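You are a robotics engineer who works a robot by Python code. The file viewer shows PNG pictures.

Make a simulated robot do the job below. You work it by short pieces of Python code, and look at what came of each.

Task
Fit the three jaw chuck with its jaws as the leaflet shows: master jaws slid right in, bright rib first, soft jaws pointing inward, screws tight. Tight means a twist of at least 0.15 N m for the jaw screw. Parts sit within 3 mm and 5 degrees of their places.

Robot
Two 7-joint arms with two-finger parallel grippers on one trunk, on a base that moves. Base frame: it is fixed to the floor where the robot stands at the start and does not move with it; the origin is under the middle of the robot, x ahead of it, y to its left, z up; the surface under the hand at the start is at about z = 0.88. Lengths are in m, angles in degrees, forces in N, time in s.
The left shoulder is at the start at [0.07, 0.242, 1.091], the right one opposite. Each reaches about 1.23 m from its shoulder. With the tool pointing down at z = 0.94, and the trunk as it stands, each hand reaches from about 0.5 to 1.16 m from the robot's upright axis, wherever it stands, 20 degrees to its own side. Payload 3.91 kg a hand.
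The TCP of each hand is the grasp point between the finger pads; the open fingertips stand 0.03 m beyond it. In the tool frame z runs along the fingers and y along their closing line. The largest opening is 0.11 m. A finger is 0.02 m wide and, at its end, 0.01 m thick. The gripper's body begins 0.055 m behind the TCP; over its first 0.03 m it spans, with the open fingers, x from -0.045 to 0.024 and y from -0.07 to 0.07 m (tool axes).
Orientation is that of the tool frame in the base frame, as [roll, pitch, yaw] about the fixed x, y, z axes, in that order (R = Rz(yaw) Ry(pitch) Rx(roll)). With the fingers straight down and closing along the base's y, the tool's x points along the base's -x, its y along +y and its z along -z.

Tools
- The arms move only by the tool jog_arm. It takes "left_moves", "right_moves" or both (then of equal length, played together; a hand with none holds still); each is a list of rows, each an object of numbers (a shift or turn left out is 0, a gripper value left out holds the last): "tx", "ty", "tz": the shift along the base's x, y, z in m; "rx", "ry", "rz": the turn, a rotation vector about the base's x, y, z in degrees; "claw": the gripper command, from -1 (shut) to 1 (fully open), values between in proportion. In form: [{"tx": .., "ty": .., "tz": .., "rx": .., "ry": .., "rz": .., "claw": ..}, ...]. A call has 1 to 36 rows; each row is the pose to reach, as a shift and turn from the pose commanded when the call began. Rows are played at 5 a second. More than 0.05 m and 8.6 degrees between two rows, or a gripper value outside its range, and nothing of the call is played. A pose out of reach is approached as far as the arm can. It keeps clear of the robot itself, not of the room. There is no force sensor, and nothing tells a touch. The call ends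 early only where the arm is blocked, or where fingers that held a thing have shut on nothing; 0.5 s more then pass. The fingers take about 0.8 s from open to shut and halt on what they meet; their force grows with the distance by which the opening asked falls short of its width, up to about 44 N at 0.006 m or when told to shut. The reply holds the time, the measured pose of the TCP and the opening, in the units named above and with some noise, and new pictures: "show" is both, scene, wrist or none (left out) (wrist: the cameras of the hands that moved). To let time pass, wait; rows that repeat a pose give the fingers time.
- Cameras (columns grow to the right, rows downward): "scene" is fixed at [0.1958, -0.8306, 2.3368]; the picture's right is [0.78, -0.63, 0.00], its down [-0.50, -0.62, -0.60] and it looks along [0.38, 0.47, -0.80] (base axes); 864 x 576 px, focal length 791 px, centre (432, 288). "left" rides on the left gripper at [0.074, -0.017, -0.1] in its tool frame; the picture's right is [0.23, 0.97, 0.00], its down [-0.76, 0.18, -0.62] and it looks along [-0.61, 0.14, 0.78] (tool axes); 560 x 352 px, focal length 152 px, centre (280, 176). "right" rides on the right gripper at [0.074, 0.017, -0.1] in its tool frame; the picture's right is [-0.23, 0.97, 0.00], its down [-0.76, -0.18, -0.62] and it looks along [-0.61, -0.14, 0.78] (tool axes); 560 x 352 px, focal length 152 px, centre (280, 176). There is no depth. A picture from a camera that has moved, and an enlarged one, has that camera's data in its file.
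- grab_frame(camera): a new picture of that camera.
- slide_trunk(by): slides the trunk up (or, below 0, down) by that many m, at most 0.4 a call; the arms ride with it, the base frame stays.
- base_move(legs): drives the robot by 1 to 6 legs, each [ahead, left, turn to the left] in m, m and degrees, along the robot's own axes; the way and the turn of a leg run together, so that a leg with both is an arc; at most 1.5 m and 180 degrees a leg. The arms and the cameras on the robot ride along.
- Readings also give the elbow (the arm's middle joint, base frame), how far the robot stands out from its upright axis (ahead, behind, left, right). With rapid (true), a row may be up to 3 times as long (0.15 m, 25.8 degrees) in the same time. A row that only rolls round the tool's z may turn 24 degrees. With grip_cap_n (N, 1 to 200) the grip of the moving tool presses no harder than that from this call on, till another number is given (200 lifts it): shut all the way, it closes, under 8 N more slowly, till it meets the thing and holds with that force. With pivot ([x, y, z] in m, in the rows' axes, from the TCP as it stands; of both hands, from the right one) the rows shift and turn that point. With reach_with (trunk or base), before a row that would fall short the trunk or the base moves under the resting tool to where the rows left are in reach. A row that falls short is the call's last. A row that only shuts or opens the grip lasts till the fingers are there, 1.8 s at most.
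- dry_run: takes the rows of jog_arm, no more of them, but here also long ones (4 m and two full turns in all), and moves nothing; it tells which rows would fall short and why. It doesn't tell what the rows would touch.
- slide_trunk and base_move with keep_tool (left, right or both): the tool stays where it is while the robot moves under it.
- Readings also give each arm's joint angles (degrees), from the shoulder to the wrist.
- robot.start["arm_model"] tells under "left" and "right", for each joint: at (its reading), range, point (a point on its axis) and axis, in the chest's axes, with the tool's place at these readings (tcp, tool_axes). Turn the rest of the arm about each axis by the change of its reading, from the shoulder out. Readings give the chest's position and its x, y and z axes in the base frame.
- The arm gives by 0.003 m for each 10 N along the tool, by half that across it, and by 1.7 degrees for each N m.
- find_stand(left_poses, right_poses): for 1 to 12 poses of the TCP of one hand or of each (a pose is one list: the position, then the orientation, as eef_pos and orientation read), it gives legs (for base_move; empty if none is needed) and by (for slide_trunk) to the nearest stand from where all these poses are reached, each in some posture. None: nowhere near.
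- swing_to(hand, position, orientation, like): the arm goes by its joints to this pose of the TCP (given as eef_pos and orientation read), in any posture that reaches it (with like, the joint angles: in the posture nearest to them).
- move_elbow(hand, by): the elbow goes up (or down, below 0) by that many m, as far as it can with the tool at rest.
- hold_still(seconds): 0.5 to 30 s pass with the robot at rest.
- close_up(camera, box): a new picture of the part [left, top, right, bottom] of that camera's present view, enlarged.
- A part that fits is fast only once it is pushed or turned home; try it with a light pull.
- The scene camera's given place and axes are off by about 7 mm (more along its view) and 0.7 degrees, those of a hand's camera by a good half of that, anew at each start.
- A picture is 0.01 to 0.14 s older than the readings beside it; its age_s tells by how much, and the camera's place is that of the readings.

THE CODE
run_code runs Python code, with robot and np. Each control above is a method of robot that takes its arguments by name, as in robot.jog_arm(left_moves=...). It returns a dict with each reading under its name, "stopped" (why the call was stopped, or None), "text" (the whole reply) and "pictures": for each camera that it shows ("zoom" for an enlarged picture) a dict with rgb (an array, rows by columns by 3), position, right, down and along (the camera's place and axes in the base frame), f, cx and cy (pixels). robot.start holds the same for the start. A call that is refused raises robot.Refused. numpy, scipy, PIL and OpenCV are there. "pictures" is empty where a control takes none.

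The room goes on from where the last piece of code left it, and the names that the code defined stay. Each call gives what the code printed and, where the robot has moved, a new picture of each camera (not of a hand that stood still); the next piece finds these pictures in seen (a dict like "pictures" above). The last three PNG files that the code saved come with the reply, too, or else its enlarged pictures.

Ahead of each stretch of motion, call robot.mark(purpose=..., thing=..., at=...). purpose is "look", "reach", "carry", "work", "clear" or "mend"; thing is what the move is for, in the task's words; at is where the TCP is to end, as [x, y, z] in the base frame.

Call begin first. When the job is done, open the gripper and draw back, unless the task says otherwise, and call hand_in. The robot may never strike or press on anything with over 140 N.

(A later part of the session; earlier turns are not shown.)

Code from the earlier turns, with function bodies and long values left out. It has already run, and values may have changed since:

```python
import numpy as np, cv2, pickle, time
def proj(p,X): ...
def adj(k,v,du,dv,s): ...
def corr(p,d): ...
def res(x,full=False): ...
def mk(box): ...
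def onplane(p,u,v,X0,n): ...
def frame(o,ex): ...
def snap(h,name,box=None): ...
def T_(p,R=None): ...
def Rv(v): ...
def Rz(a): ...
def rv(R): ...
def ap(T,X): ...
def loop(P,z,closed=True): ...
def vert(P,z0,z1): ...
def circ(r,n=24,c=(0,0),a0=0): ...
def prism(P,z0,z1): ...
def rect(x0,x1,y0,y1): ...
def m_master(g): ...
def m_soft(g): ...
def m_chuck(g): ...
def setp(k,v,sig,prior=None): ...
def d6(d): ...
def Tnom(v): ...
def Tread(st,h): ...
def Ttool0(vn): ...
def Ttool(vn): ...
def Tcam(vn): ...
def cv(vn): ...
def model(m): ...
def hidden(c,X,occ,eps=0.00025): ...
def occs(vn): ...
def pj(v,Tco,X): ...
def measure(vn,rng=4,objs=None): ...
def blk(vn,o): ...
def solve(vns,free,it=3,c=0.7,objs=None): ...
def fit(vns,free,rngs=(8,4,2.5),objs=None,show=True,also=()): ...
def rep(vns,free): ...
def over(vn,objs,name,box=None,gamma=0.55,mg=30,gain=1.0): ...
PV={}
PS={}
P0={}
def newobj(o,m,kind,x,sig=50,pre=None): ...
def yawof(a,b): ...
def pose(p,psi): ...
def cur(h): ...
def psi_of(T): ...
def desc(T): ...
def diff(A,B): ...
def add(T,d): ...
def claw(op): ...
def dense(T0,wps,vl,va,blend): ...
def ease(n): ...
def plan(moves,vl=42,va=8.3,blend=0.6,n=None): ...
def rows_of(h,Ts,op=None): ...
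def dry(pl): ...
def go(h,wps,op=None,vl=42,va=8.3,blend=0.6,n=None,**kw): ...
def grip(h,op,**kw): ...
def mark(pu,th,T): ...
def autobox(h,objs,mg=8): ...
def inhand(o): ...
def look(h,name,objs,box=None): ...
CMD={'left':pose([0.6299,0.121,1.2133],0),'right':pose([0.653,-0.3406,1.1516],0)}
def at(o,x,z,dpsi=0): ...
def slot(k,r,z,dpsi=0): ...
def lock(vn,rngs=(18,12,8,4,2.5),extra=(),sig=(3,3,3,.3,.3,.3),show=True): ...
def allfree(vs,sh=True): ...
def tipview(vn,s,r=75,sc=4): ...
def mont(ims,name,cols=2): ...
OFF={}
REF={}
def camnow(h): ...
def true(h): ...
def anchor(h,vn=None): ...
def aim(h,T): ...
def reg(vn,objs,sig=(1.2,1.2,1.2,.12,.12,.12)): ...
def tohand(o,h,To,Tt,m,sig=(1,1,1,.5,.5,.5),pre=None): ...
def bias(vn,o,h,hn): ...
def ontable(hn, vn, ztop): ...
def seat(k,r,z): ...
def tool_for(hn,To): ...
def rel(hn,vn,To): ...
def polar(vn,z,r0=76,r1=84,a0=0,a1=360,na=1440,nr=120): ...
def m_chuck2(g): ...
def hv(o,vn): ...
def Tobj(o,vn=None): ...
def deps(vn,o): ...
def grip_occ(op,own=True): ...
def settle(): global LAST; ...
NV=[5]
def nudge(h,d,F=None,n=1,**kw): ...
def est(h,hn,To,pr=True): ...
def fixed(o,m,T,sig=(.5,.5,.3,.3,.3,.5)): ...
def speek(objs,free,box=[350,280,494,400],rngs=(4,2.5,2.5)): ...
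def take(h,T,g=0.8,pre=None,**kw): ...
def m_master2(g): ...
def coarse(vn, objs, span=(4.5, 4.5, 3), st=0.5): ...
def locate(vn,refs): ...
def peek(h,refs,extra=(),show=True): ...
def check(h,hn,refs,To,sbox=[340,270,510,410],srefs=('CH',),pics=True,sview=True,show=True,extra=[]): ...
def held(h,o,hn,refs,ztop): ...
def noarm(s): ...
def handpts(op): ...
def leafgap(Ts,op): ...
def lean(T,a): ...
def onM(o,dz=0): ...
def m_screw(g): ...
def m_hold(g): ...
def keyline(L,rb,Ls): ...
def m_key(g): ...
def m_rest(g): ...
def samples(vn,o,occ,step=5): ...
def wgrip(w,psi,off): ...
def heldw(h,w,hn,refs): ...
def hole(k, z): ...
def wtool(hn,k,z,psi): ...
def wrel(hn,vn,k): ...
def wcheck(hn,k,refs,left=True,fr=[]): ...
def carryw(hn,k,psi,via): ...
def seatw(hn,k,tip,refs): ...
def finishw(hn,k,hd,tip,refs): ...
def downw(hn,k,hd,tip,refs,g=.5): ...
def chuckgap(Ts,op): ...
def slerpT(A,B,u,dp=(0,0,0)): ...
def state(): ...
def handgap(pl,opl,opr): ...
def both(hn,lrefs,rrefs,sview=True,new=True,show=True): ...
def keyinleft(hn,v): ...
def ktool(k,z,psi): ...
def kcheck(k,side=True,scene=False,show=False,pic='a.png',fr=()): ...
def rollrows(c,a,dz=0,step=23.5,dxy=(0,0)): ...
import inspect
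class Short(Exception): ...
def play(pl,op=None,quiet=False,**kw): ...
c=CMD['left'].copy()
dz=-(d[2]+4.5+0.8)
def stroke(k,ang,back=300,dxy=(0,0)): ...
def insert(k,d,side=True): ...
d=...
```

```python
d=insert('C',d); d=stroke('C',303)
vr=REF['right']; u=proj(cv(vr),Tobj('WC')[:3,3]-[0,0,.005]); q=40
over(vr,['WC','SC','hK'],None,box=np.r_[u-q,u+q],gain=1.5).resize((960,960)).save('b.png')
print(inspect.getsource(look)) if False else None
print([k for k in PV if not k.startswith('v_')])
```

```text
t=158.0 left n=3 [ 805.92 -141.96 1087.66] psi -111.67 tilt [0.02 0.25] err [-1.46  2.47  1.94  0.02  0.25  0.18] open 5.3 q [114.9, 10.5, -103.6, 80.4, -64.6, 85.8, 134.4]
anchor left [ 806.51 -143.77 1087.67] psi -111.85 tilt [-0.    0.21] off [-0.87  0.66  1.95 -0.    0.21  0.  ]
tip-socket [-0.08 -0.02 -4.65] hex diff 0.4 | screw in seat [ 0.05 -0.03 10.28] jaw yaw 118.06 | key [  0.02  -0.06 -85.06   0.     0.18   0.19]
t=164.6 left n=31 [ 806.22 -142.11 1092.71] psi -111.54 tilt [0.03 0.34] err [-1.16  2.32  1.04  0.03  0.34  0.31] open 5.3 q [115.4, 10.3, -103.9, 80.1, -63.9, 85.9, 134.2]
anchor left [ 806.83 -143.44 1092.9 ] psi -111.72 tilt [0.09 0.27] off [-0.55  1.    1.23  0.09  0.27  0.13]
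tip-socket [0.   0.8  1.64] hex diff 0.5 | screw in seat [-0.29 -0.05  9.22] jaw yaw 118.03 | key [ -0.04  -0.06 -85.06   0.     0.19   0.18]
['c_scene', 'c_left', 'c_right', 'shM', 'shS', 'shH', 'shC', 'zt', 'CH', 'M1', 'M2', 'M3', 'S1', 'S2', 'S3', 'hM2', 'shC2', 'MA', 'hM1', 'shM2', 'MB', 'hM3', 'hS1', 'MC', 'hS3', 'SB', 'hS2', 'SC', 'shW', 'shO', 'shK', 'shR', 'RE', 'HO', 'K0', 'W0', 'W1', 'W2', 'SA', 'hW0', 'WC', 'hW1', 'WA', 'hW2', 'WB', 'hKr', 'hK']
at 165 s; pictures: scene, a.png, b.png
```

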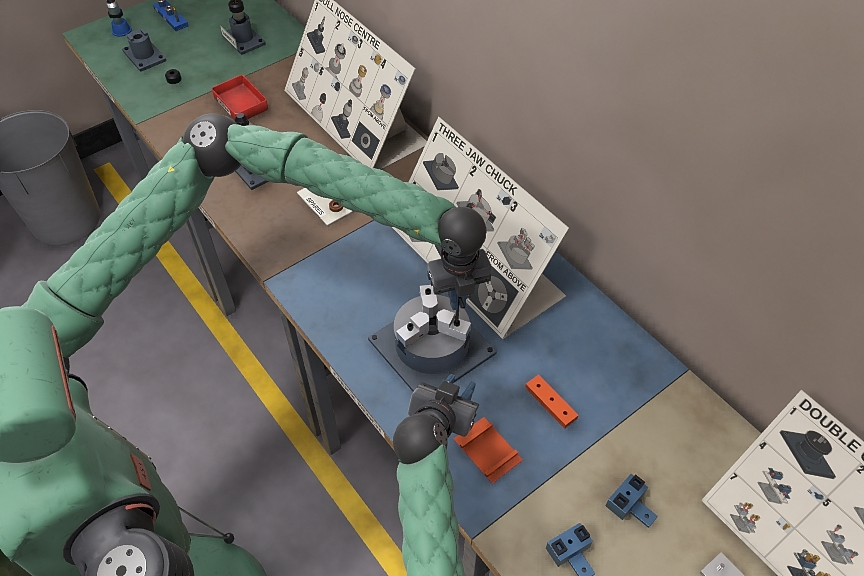

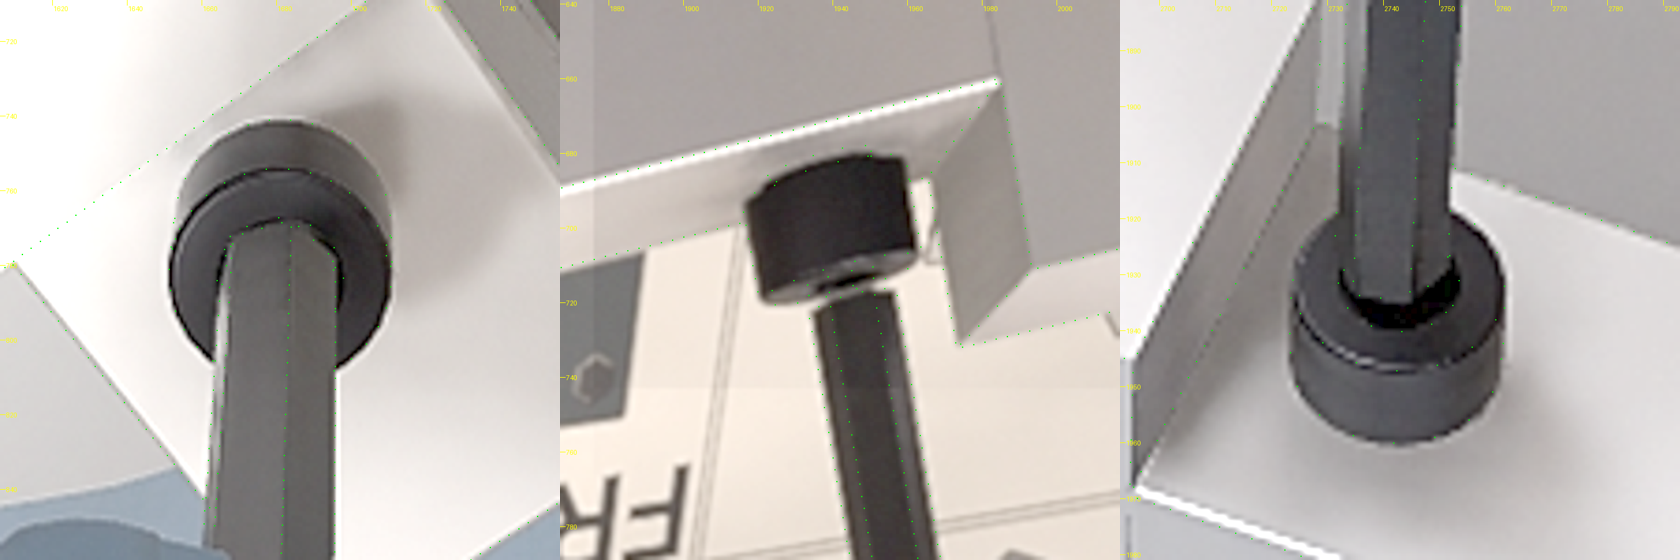

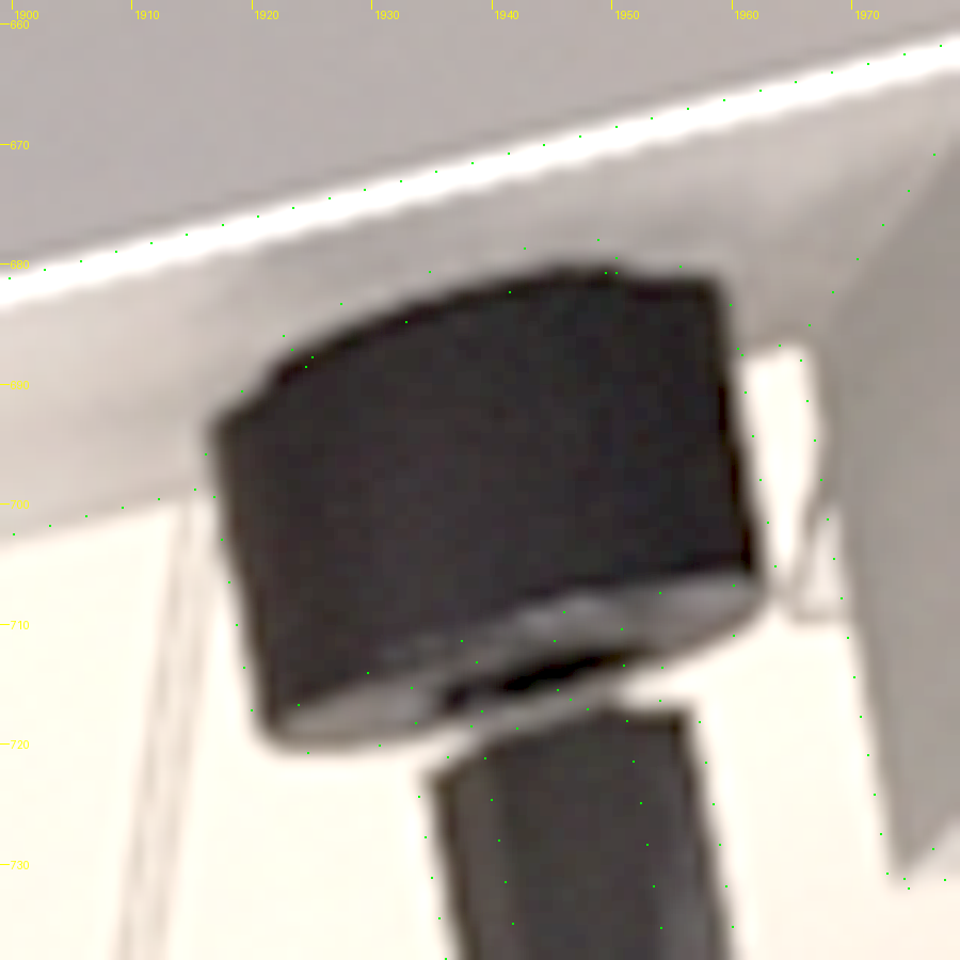

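```python
def turn(k,ang,dxy=(0,0),side=True,dz=None):
    c=CMD['left'].copy(); rows=rollrows(c,-ang,-ang/360*1.25 if dz is None else dz,dxy=dxy)
    mark('work','jaw screw',rows[-1]); play({'left':rows}); PV['W'+k][5]-=ang; PV['W'+k][2]-=ang/360*1.25
    return kcheck(k,side=side,scene=True)
d=insert('C',d); d=turn('C',245); PV['WC'][5]+=3
```

```text
t=164.9 left n=1 [ 804.86 -143.08 1092.1 ] psi -111.56 tilt [0.06 0.34] err [-2.51  1.75  1.07  0.06  0.34  0.29] open 5.3 q [115.4, 10.3, -103.9, 80.2, -64.0, 85.9, 134.3]
anchor left [ 805.72 -143.98 1092.37] psi -111.84 tilt [0.1  0.24] off [-1.65  0.86  1.34  0.1   0.24  0.01]
tip-socket [-1.09  0.28  1.17] hex diff 0.4 | screw in seat [-0.32 -0.03  9.13] jaw yaw 118.03 | key [ -0.    -0.07 -85.09   0.01   0.2    0.17]
t=165.2 left n=1 [ 805.09 -143.09 1092.  ] psi -111.58 tilt [0.05 0.35] err [-2.84  1.89  1.14  0.05  0.35  0.27] open 5.3 q [115.4, 10.3, -103.9, 80.2, -64.0, 85.9, 134.2]
anchor left [ 805.88 -144.06 1092.11] psi -111.86 tilt [0.1  0.25] off [-2.05  0.91  1.25  0.1   0.25 -0.01]
tip-socket [-0.94  0.2   0.86] hex diff 0.4 | screw in seat [-0.31 -0.04  9.17] jaw yaw 118.03 | key [ -0.03  -0.06 -85.1    0.     0.18   0.21]
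Traceback (most recent call last):
  File "code97", line 5, in <module>
    d=insert('C',d); d=turn('C',245); PV['WC'][5]+=3
  File "code94", line 12, in insert
    assert np.hypot(*d[:2])<.9
           ^^^^^^^^^^^^^^^^^^^
AssertionError
at 165 s; pictures: scene, a.png
```

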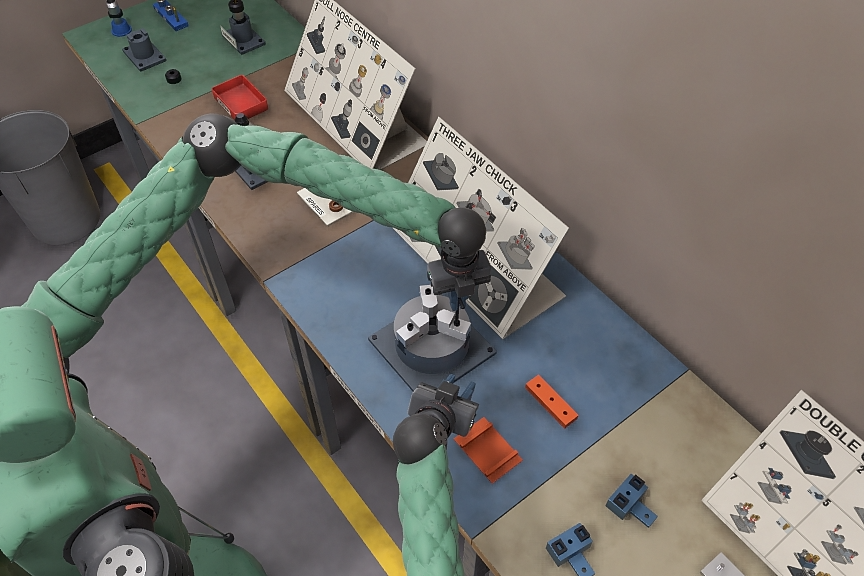

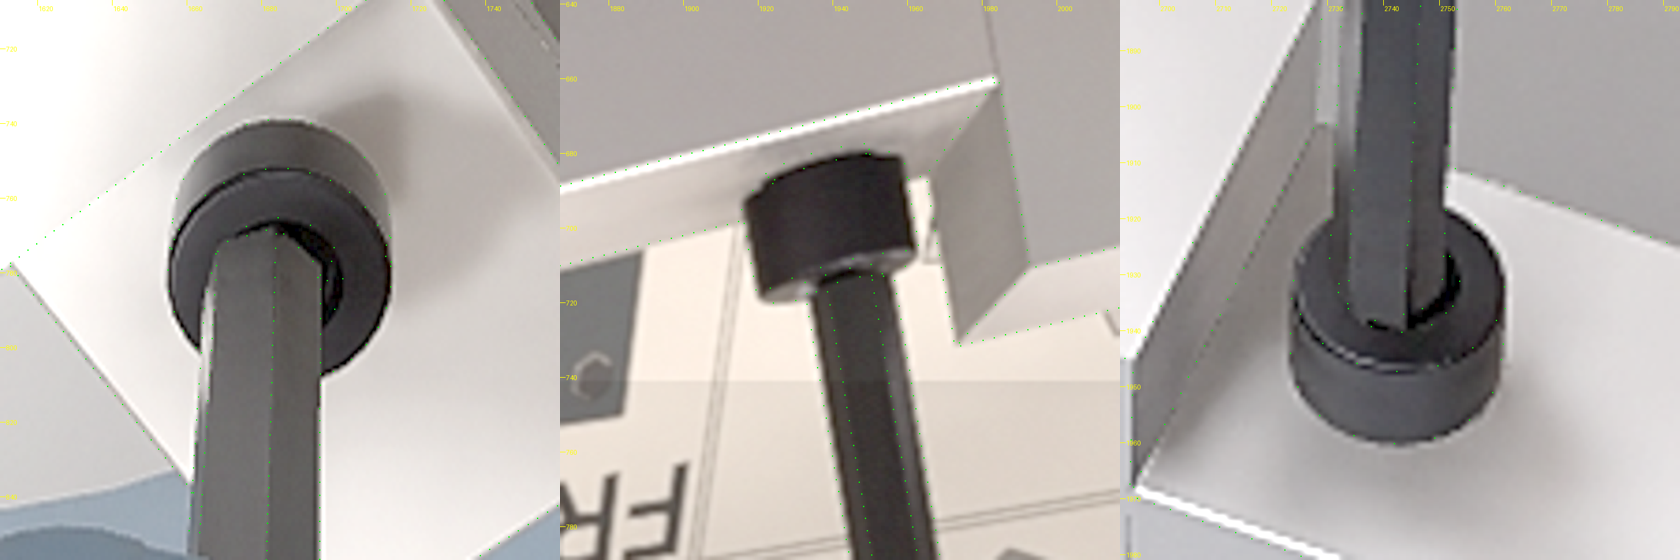

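```python
c=CMD['left'].copy(); dz=-(d[2]+4.5+0.8)
play({'left':[add(c,[0.1,0,dz*u]) for u in (.15,.55,1)]})
d=kcheck('C',scene=True); assert d[2]<-4
d=turn('C',245); PV['WC'][5]+=3
```

```text
t=166.0 left n=3 [ 805.91 -142.86 1086.74] psi -111.68 tilt [-0.04  0.19] err [-2.11  2.12  2.82 -0.04  0.19  0.17] open 5.3 q [115.1, 10.4, -104.0, 80.4, -64.3, 85.4, 134.3]
anchor left [ 806.69 -144.19 1086.63] psi -111.88 tilt [0.01 0.21] off [-1.33  0.78  2.7   0.01  0.21 -0.03]
tip-socket [-0.06 -0.1  -4.58] hex diff 0.4 | screw in seat [-0.3  -0.02  9.17] jaw yaw 118.03 | key [  0.    -0.07 -85.06   0.     0.19   0.16]
t=168.9 left n=12 [ 806.03 -142.03 1085.51] psi 3.61 tilt [-0.05 -0.1 ] err [-1.99  2.94  2.43 -0.05 -0.1   0.46] open 5.3 q [101.9, 11.5, -85.1, 80.6, -80.1, 98.5, -106.1]
anchor left [ 806.38 -143.81 1085.69] psi 3.42 tilt [-0.06 -0.09] off [-1.64  1.16  2.61 -0.06 -0.09  0.27]
tip-socket [ 0.21  0.15 -4.84] hex diff 0.7 | screw in seat [-0.34 -0.01  8.5 ] jaw yaw 118.66 | key [  0.07  -0.06 -85.04   0.01   0.18   0.24]
at 169 s; pictures: scene, left, a.png
```

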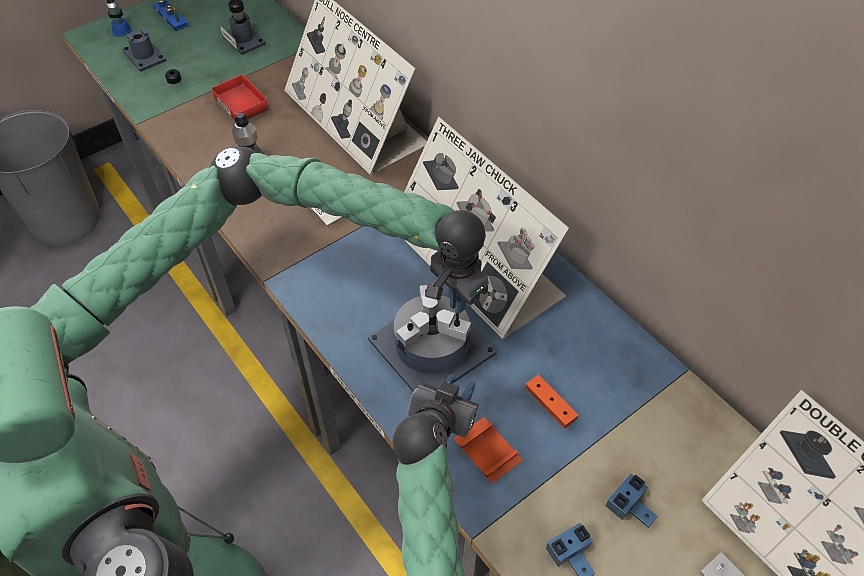

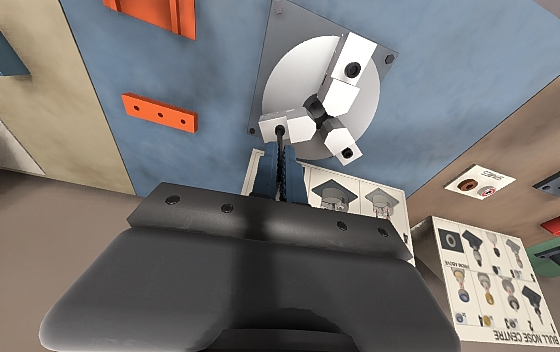

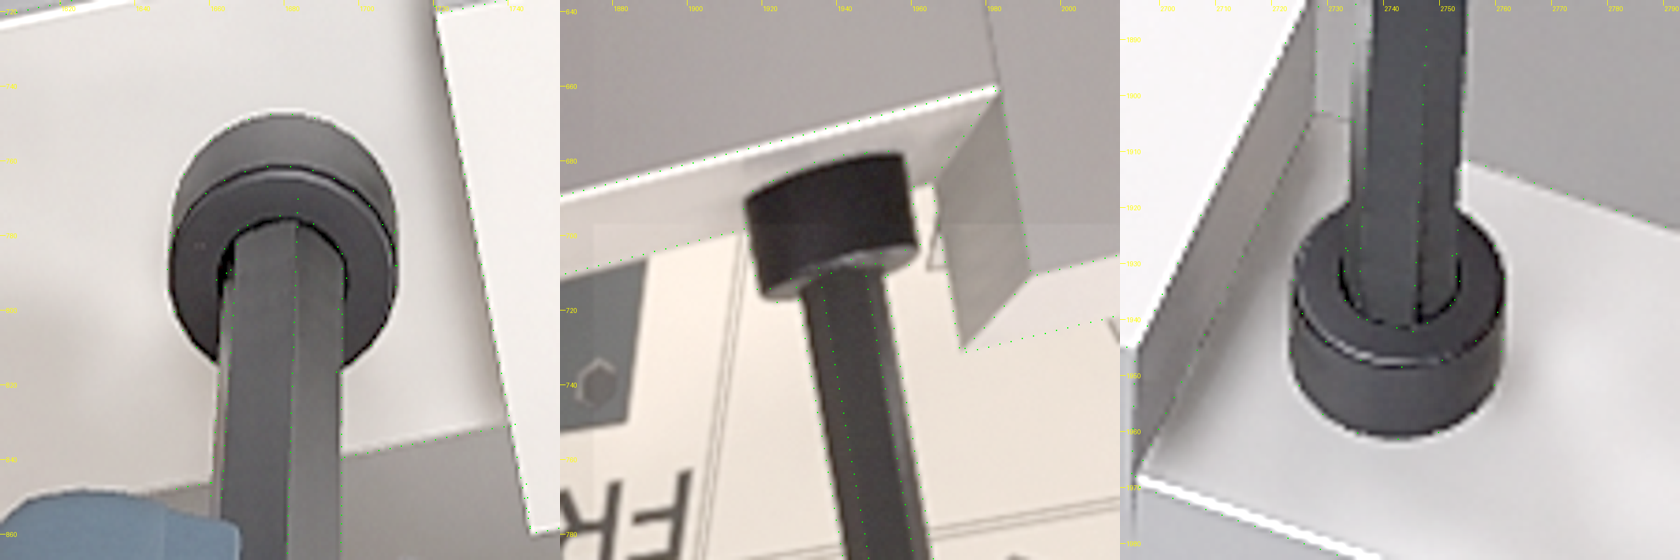

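```python
from PIL import Image
def fingers():
    r=robot.close_up(camera='left',box=[240,120,330,210]); return Image.fromarray(r['pictures']['zoom']['rgb']).resize((540,540))
F0=fingers()
d=turn('C',30,dz=0); F1=fingers(); mont([F0,F1],'b.png',cols=2)
```

```text
t=169.9 left n=3 [ 806.06 -142.94 1084.29] psi -26.53 tilt [-0.02  0.34] err [-1.97  2.03  1.22 -0.02  0.34  0.32] open 5.3 q [100.7, 11.2, -83.5, 80.2, -81.1, 99.9, -136.1]
anchor left [ 807.2  -143.93 1085.62] psi -26.54 tilt [0.02 0.33] off [-0.82  1.05  2.55  0.02  0.33  0.31]
tip-socket [ 0.24  0.03 -4.8 ] hex diff -2.2 | screw in seat [-0.33 -0.15  8.4 ] jaw yaw 118.73 | key [  0.07  -0.07 -85.05   0.01   0.19   0.23]
at 170 s; pictures: scene, left, a.png, b.png
```

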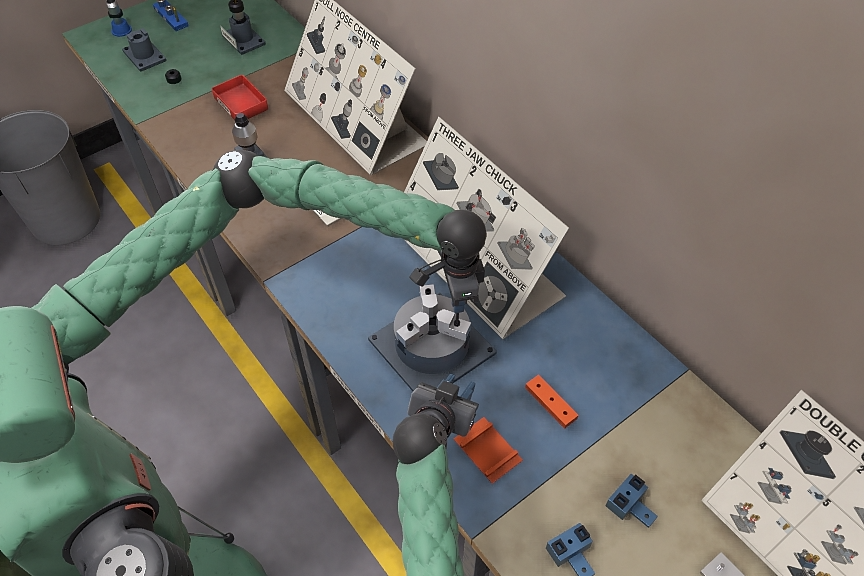

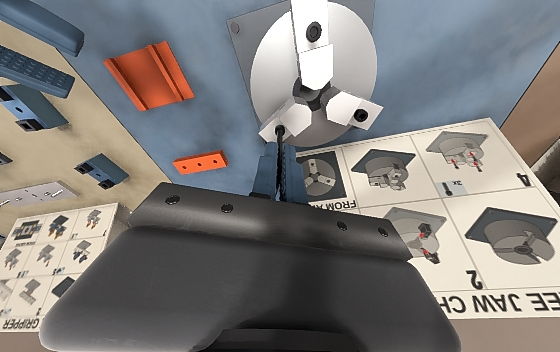

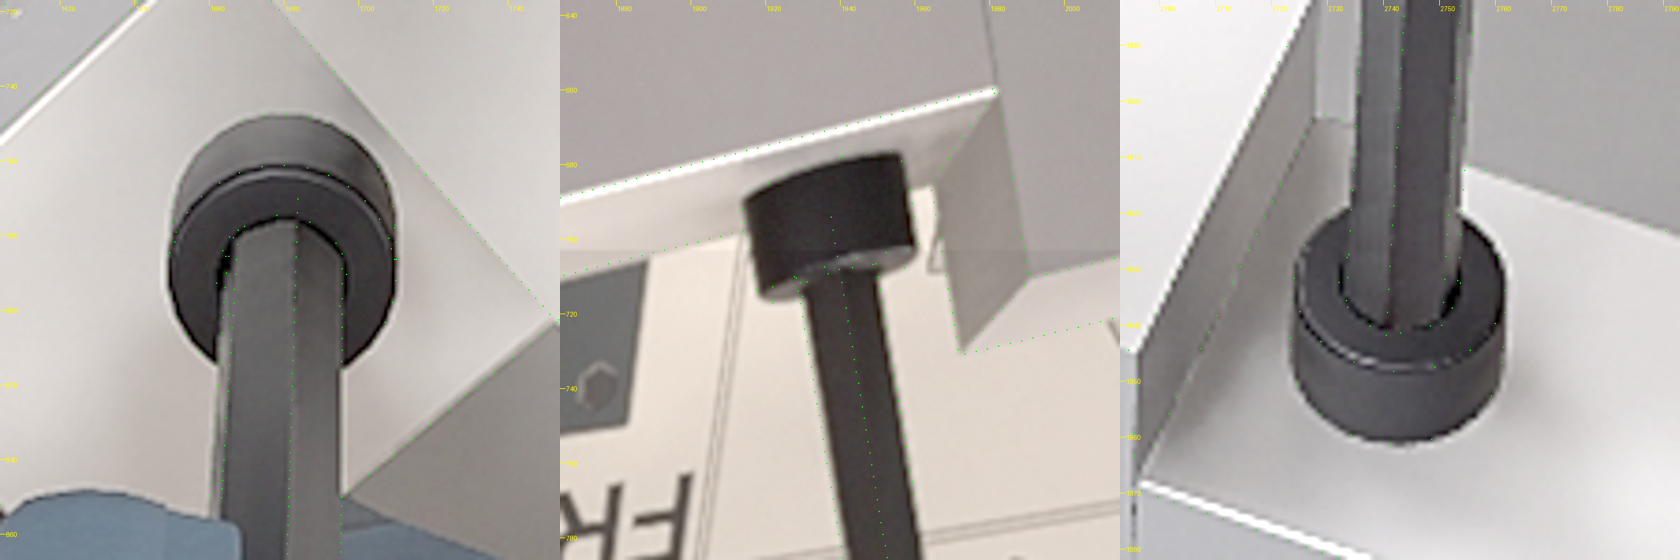

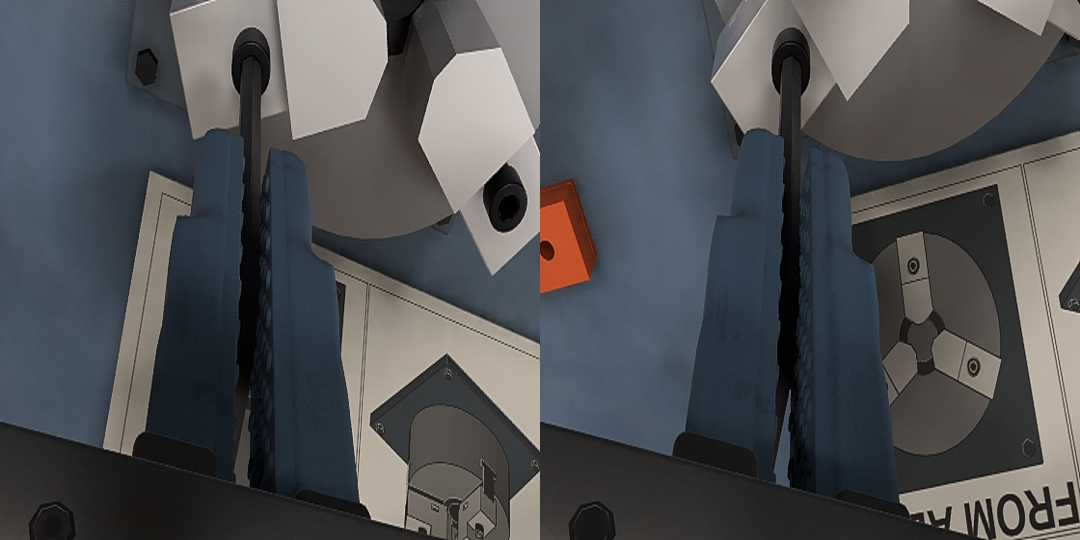

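```python
d=turn('C',28,dz=0)
```

```text
t=170.8 left n=3 [ 805.96 -143.39 1084.35] psi -54.74 tilt [-0.26  0.04] err [-2.06  1.59  1.27 -0.26  0.04  0.11] open 5.3 q [99.8, 11.3, -82.1, 80.5, -82.2, 100.6, -164.0]
anchor left [ 806.79 -143.84 1085.53] psi -54.71 tilt [-0.14  0.13] off [-1.23  1.14  2.46 -0.14  0.13  0.14]
tip-socket [ 0.08 -0.01 -4.79] hex diff -2.4 | screw in seat [-0.33 -0.09  8.3 ] jaw yaw 118.65 | key [ -0.02  -0.08 -85.04   0.01   0.18   0.23]
at 171 s; pictures: scene, left, a.png
```

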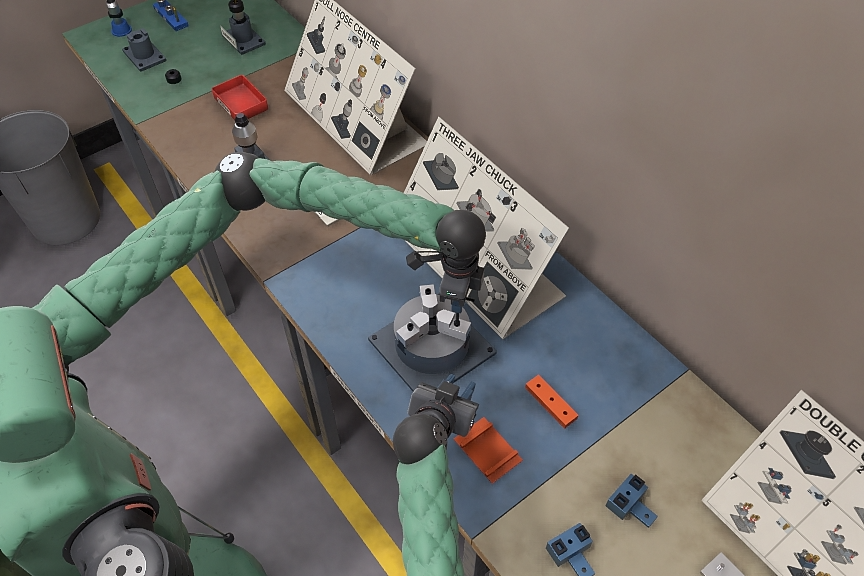

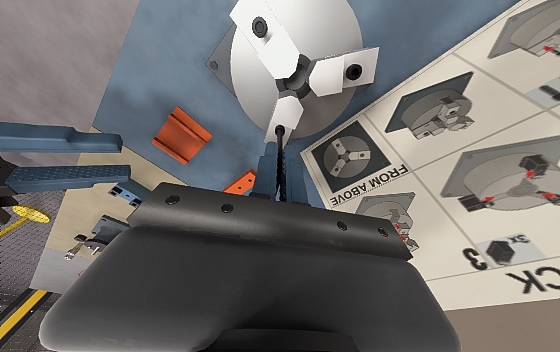

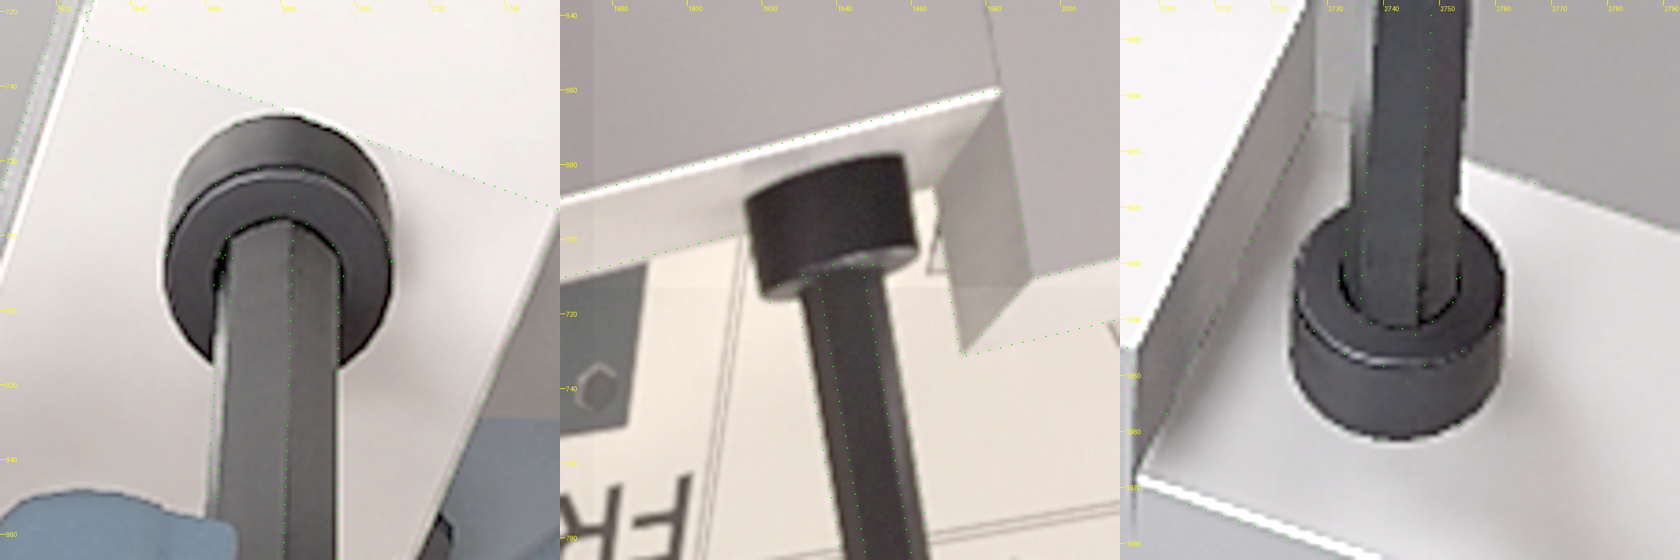

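```python
e=CMD['left'].copy(); c2=add(e,[-.3,.3,9.8,0,0,3]); rows=[add(e,[-.2,.2,5,0,0,2.5]),c2]+rollrows(c2,300,0)
rows+=[add(rows[-1],[0,0,-2])]; mark('work','jaw screw',rows[-1]); play({'left':rows}); d=kcheck('C',scene=True)
SOFF={'C':np.array([-.85,.58])}
def insert(k,d,side=True,bias=0.25):
    # aim from the arm's settled offset at this screw, lightly corrected by the present picture
    c=CMD['left'].copy(); e=-(d[:2]-OFF['left'][:2]+SOFF[k]); e=e-.15*(OFF['left'][:2]-SOFF[k]); dz=-(d[2]+4.5+0.8)
    inw=seat('ACB'.index(k),55,33.6)[:2,0]*bias
    print('insert shift',np.round(e,2)); assert np.hypot(*e)<1.2
    play({'left':[add(c,[e[0]+b*inw[0],e[1]+b*inw[1],dz*u]) for u,b in ((.2,0),(.6,0),(1,1))]})
    d=kcheck(k,side=side,scene=True); assert d[2]<-4, 'not in'
    return d
d=insert('C',d,bias=.5)
```

```text
t=174.5 left n=17 [ 806.01 -141.97 1092.32] psi -111.58 tilt [0.08 0.21] err [-1.71  2.71  1.45  0.08  0.2   0.27] open 5.3 q [115.9, 10.2, -104.6, 80.1, -63.5, 85.3, 134.1]
anchor left [ 806.78 -143.88 1092.51] psi -111.72 tilt [0.15 0.07] off [-0.94  0.79  1.64  0.15  0.07  0.13]
tip-socket [0.14 0.38 2.2 ] hex diff 0.6 | screw in seat [-0.3  -0.14  8.25] jaw yaw 118.59 | key [ -0.02  -0.07 -85.08   0.     0.23   0.18]
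insert shift [-0.21 -0.2 ]
t=175.2 left n=3 [ 805.48 -141.49 1085.88] psi -111.58 tilt [-0.18  0.13] err [-1.79  2.94  2.51 -0.18  0.13  0.27] open 5.3 q [115.5, 10.4, -104.7, 80.6, -63.8, 84.7, 134.1]
anchor left [ 806.43 -143.64 1085.55] psi -111.86 tilt [-0.13 -0.  ] off [-0.84  0.8   2.18 -0.13 -0.   -0.01]
tip-socket [-0.08 -0.1  -4.77] hex diff 0.4 | screw in seat [-0.03 -0.26  8.27] jaw yaw 118.56 | key [  0.01  -0.07 -85.07   0.01   0.19   0.17]
at 175 s; pictures: scene, left, a.png
```

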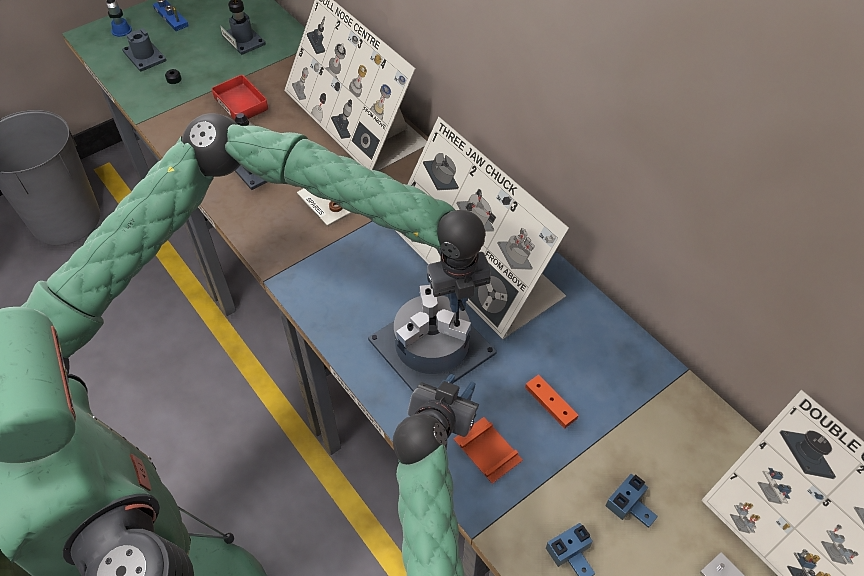

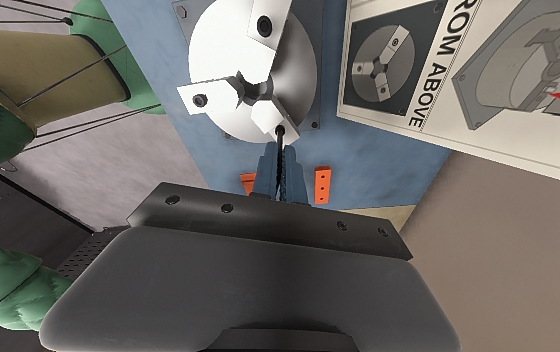

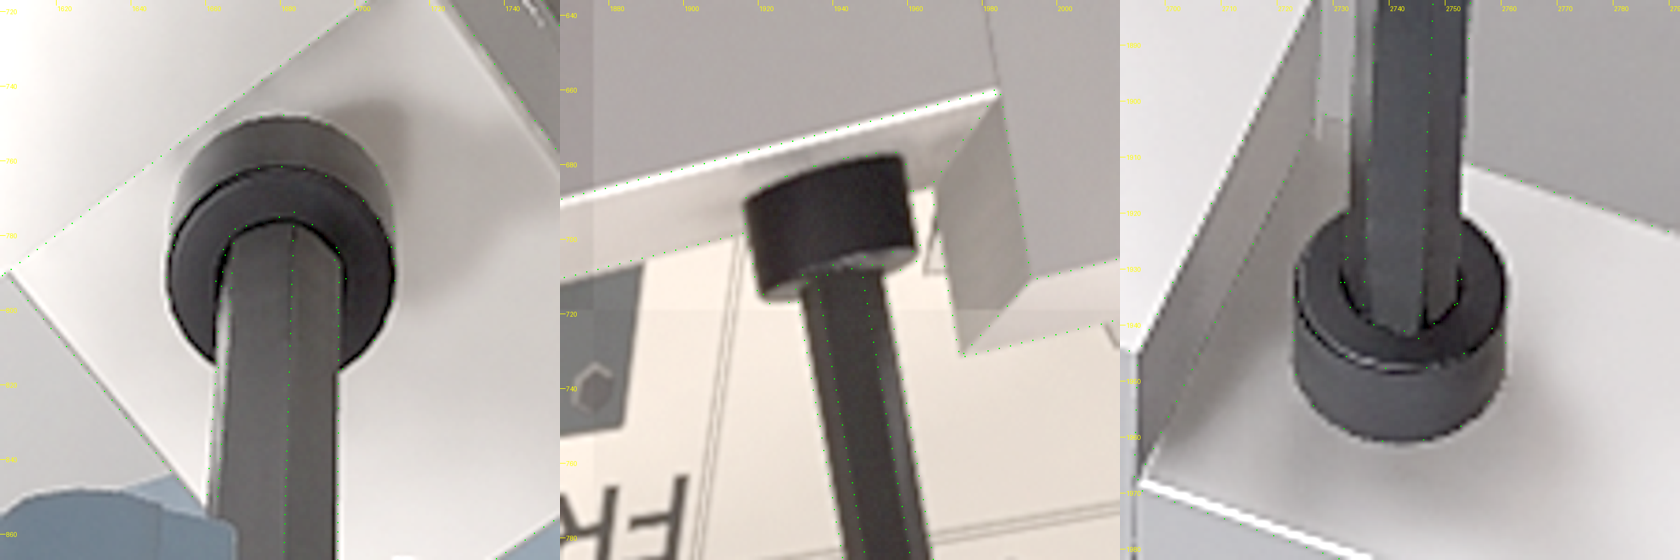

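```python
def snug(k,ang,side=True):
    c=CMD['left'].copy(); rows=[add(c,[0,0,0,0,0,-ang*u]) for u in (.55,1)]
    mark('work','jaw screw',rows[-1]); r=play({'left':rows}); PV['W'+k][5]-=ang
    d=kcheck(k,side=side,scene=True)
    return r['left_opening']*1000, OFF['left'][5]
tot=0
for i in range(6):
    o,lag=snug('C',20); tot+=20; print('>>',tot,o,lag)
    if o>5.35 or lag>.5: break
```

```text
t=176.0 left n=2 [ 805.89 -141.9  1086.3 ] psi -131.03 tilt [-0.29  0.1 ] err [-1.38  2.54  2.93 -0.29  0.11  0.82] open 5.3 q [113.9, 10.8, -102.3, 80.6, -65.8, 86.3, 115.5]
anchor left [ 806.32 -143.29 1085.54] psi -131.12 tilt [-0.26  0.09] off [-0.95  1.15  2.16 -0.26  0.09  0.73]
tip-socket [-0.1  -0.02 -4.78] hex diff 1.4 | screw in seat [ 0.12 -0.1   8.25] jaw yaw 118.05 | key [  0.04  -0.04 -85.09  -0.01   0.2    0.37]
>> 20 5.3 0.730273734074846
at 176 s; pictures: scene, left, a.png
```

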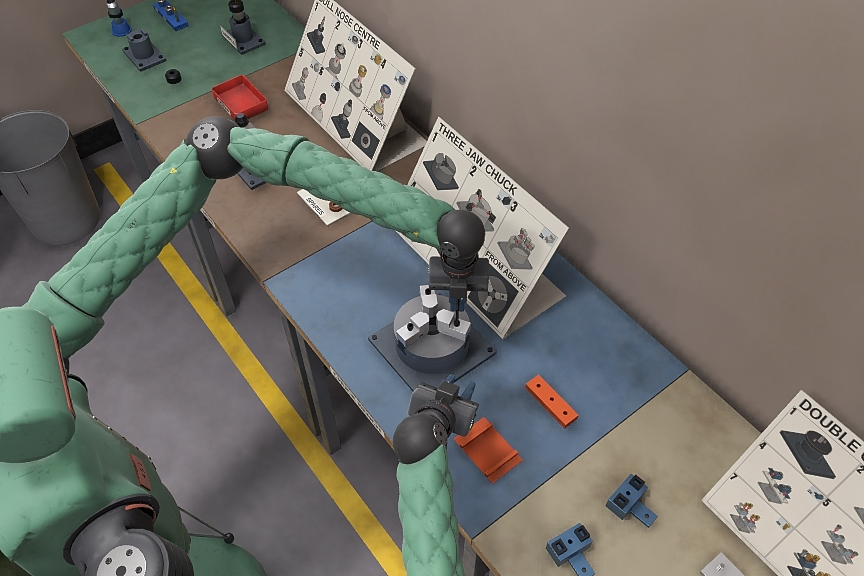

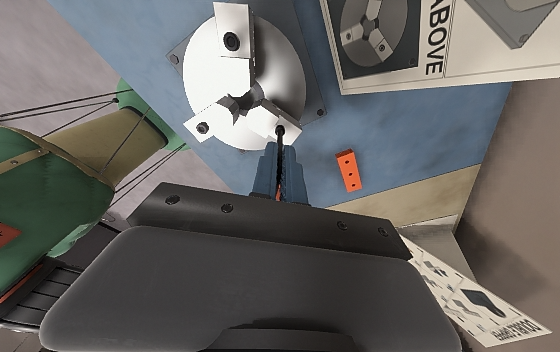

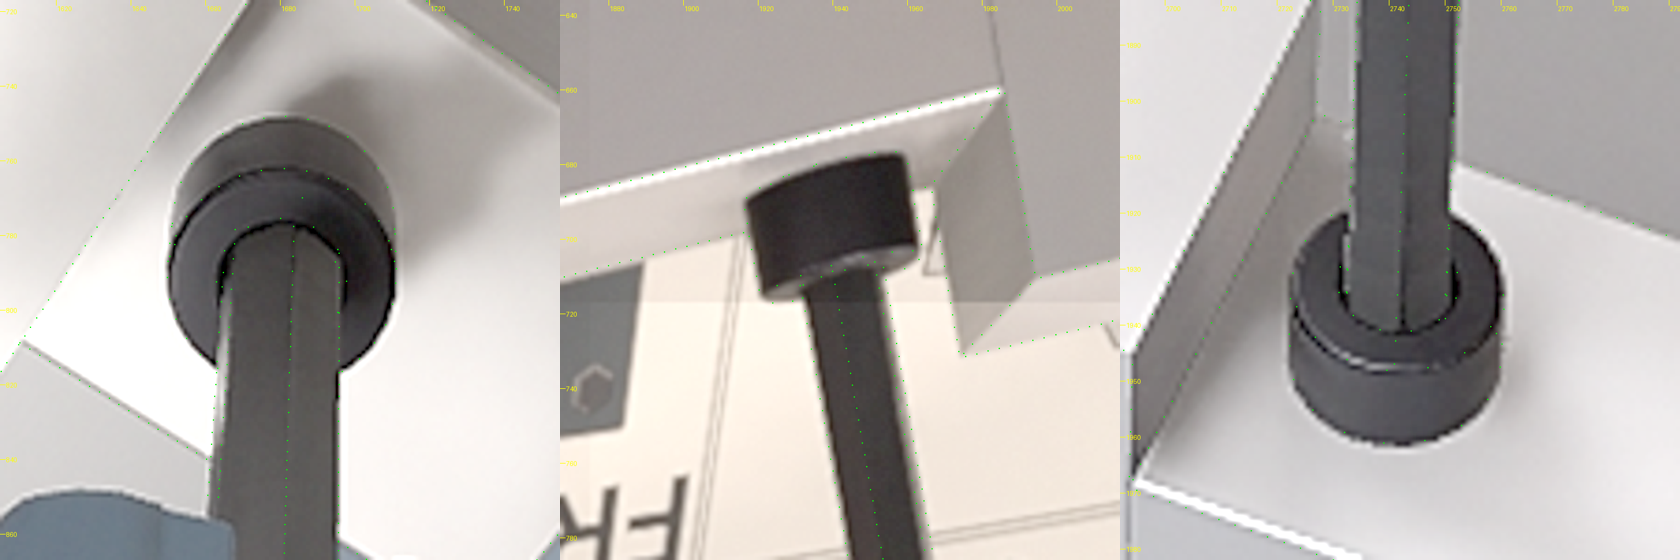

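```python
def snug(k,ang,side=True):
    c=CMD['left'].copy(); rows=[add(c,[0,0,0,0,0,-ang*u]) for u in (.5,.88,1)]
    mark('work','jaw screw',rows[-1]); r=play({'left':rows}); PV['W'+k][5]-=ang
    d=kcheck(k,side=side,scene=True)
    return r['left_opening']*1000, OFF['left'][5]
print(PS['hK'],P0['hK'])
print(snug('C',8)); F1=fingers(); mont([F0,F1],'b.png',cols=2)
```

```text
[0.1  0.05 0.1  0.05 0.1  0.2 ] [  0.07    -0.0499 -85.0578   0.0113   0.1636   0.1374]
t=176.8 left n=3 [ 804.74 -141.43 1085.64] psi -139.07 tilt [-0.07  0.26] err [-2.53  3.01  2.27 -0.07  0.26  0.78] open 5.4 q [113.2, 10.9, -101.4, 80.5, -66.6, 87.1, 107.7]
anchor left [ 806.45 -143.17 1085.54] psi -139.22 tilt [-0.06  0.18] off [-0.82  1.27  2.17 -0.06  0.18  0.63]
tip-socket [-0.07  0.34 -4.73] hex diff 1.4 | screw in seat [ 0.11 -0.1   8.24] jaw yaw 118.03 | key [  0.06   0.04 -85.06  -0.07   0.2    0.54]
(5.4, np.float64(0.6266692216469641))
at 177 s; pictures: scene, left, a.png, b.png
```

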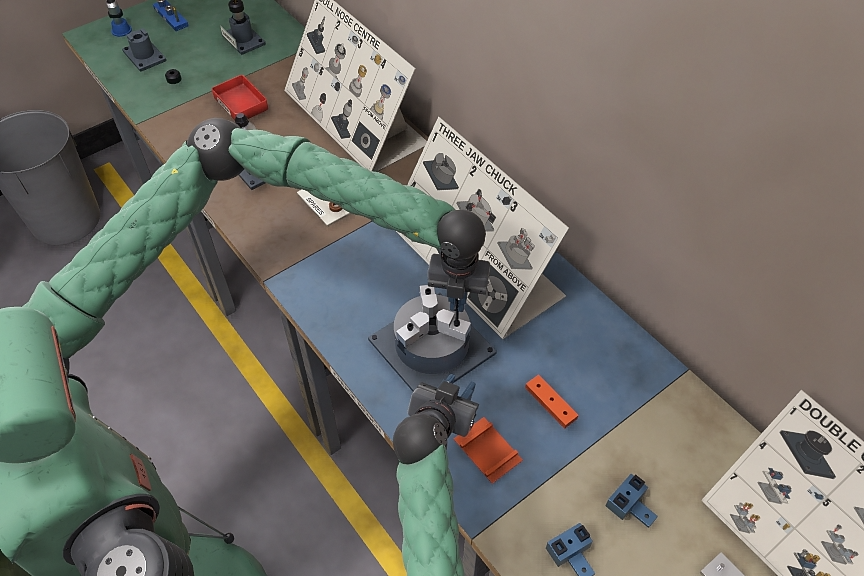

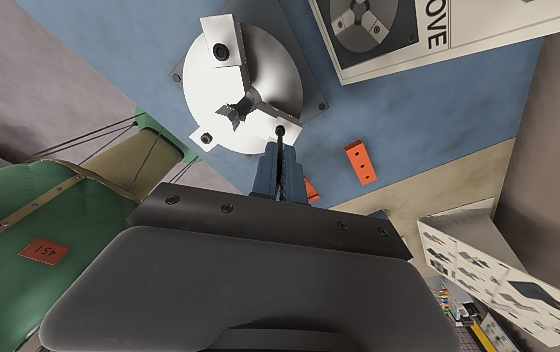

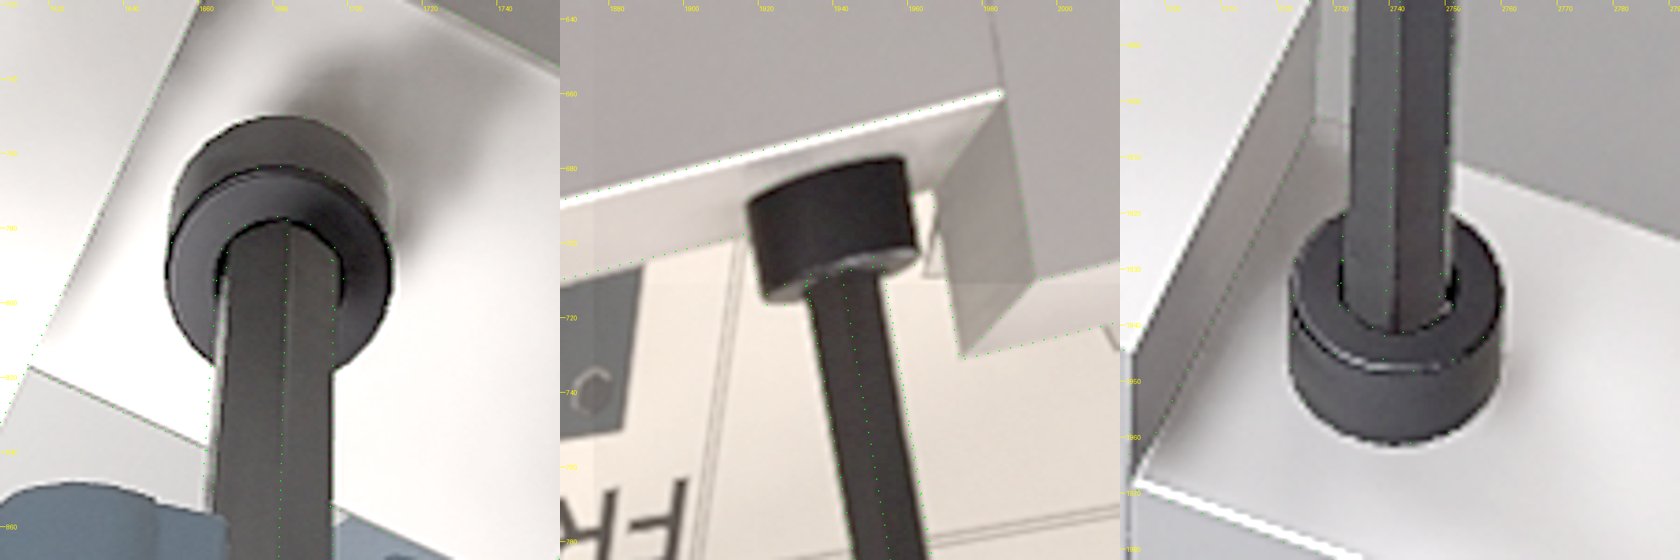

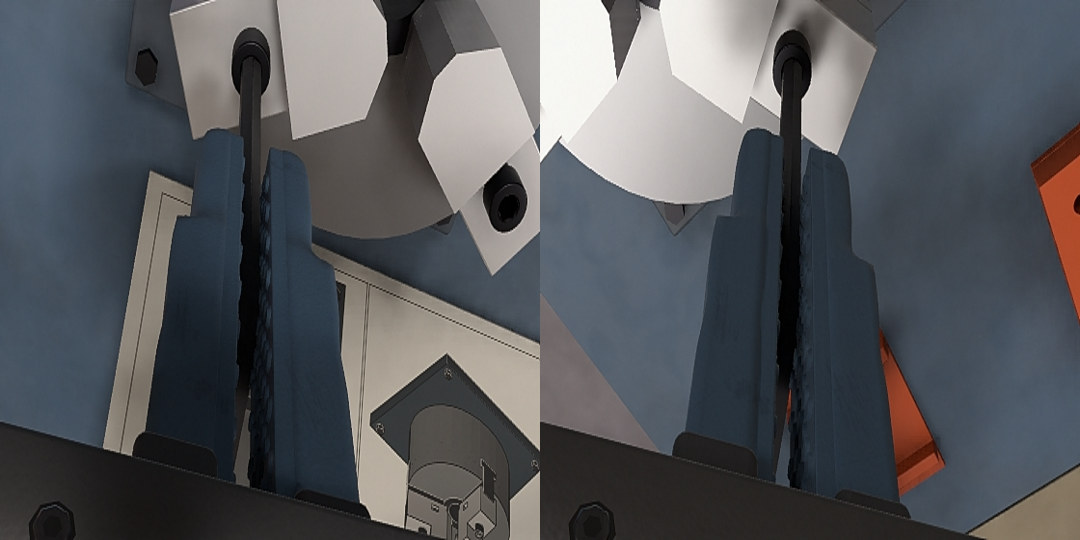

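```python
PSK0=PS['hK'].copy()
PS['hK']=np.array([.5,.5,.2,.4,.4,5.])
d=kcheck('C',scene=True)
n=str(NV[0]); ims=[]
for v,q in (('r'+n,170),('s'+n,130)):
    u=proj(cv(v),true('left')[:3,3]); print(u)
r=robot.close_up(camera='scene',box=[430,275,490,335]); Image.fromarray(r['pictures']['zoom']['rgb']).resize((700,700)).save('b.png')
r=robot.grab_frame(camera='right'); Image.fromarray(r['pictures']['right']['rgb']).resize((1120,704)).save('c.png')
```

```text
anchor left [ 806.4  -143.15 1085.55] psi -139.23 tilt [-0.07  0.16] off [-0.86  1.29  2.18 -0.07  0.16  0.62]
tip-socket [ 0.28  0.38 -4.72] hex diff 2.9 | screw in seat [ 0.12 -0.12  8.26] jaw yaw 118.02 | key [ -0.27   0.25 -85.03   0.3    0.34   2.05]
[1988.1111  969.8485]
[2747.0177 1791.1089]
at 177 s; pictures: a.png, b.png, c.png
```

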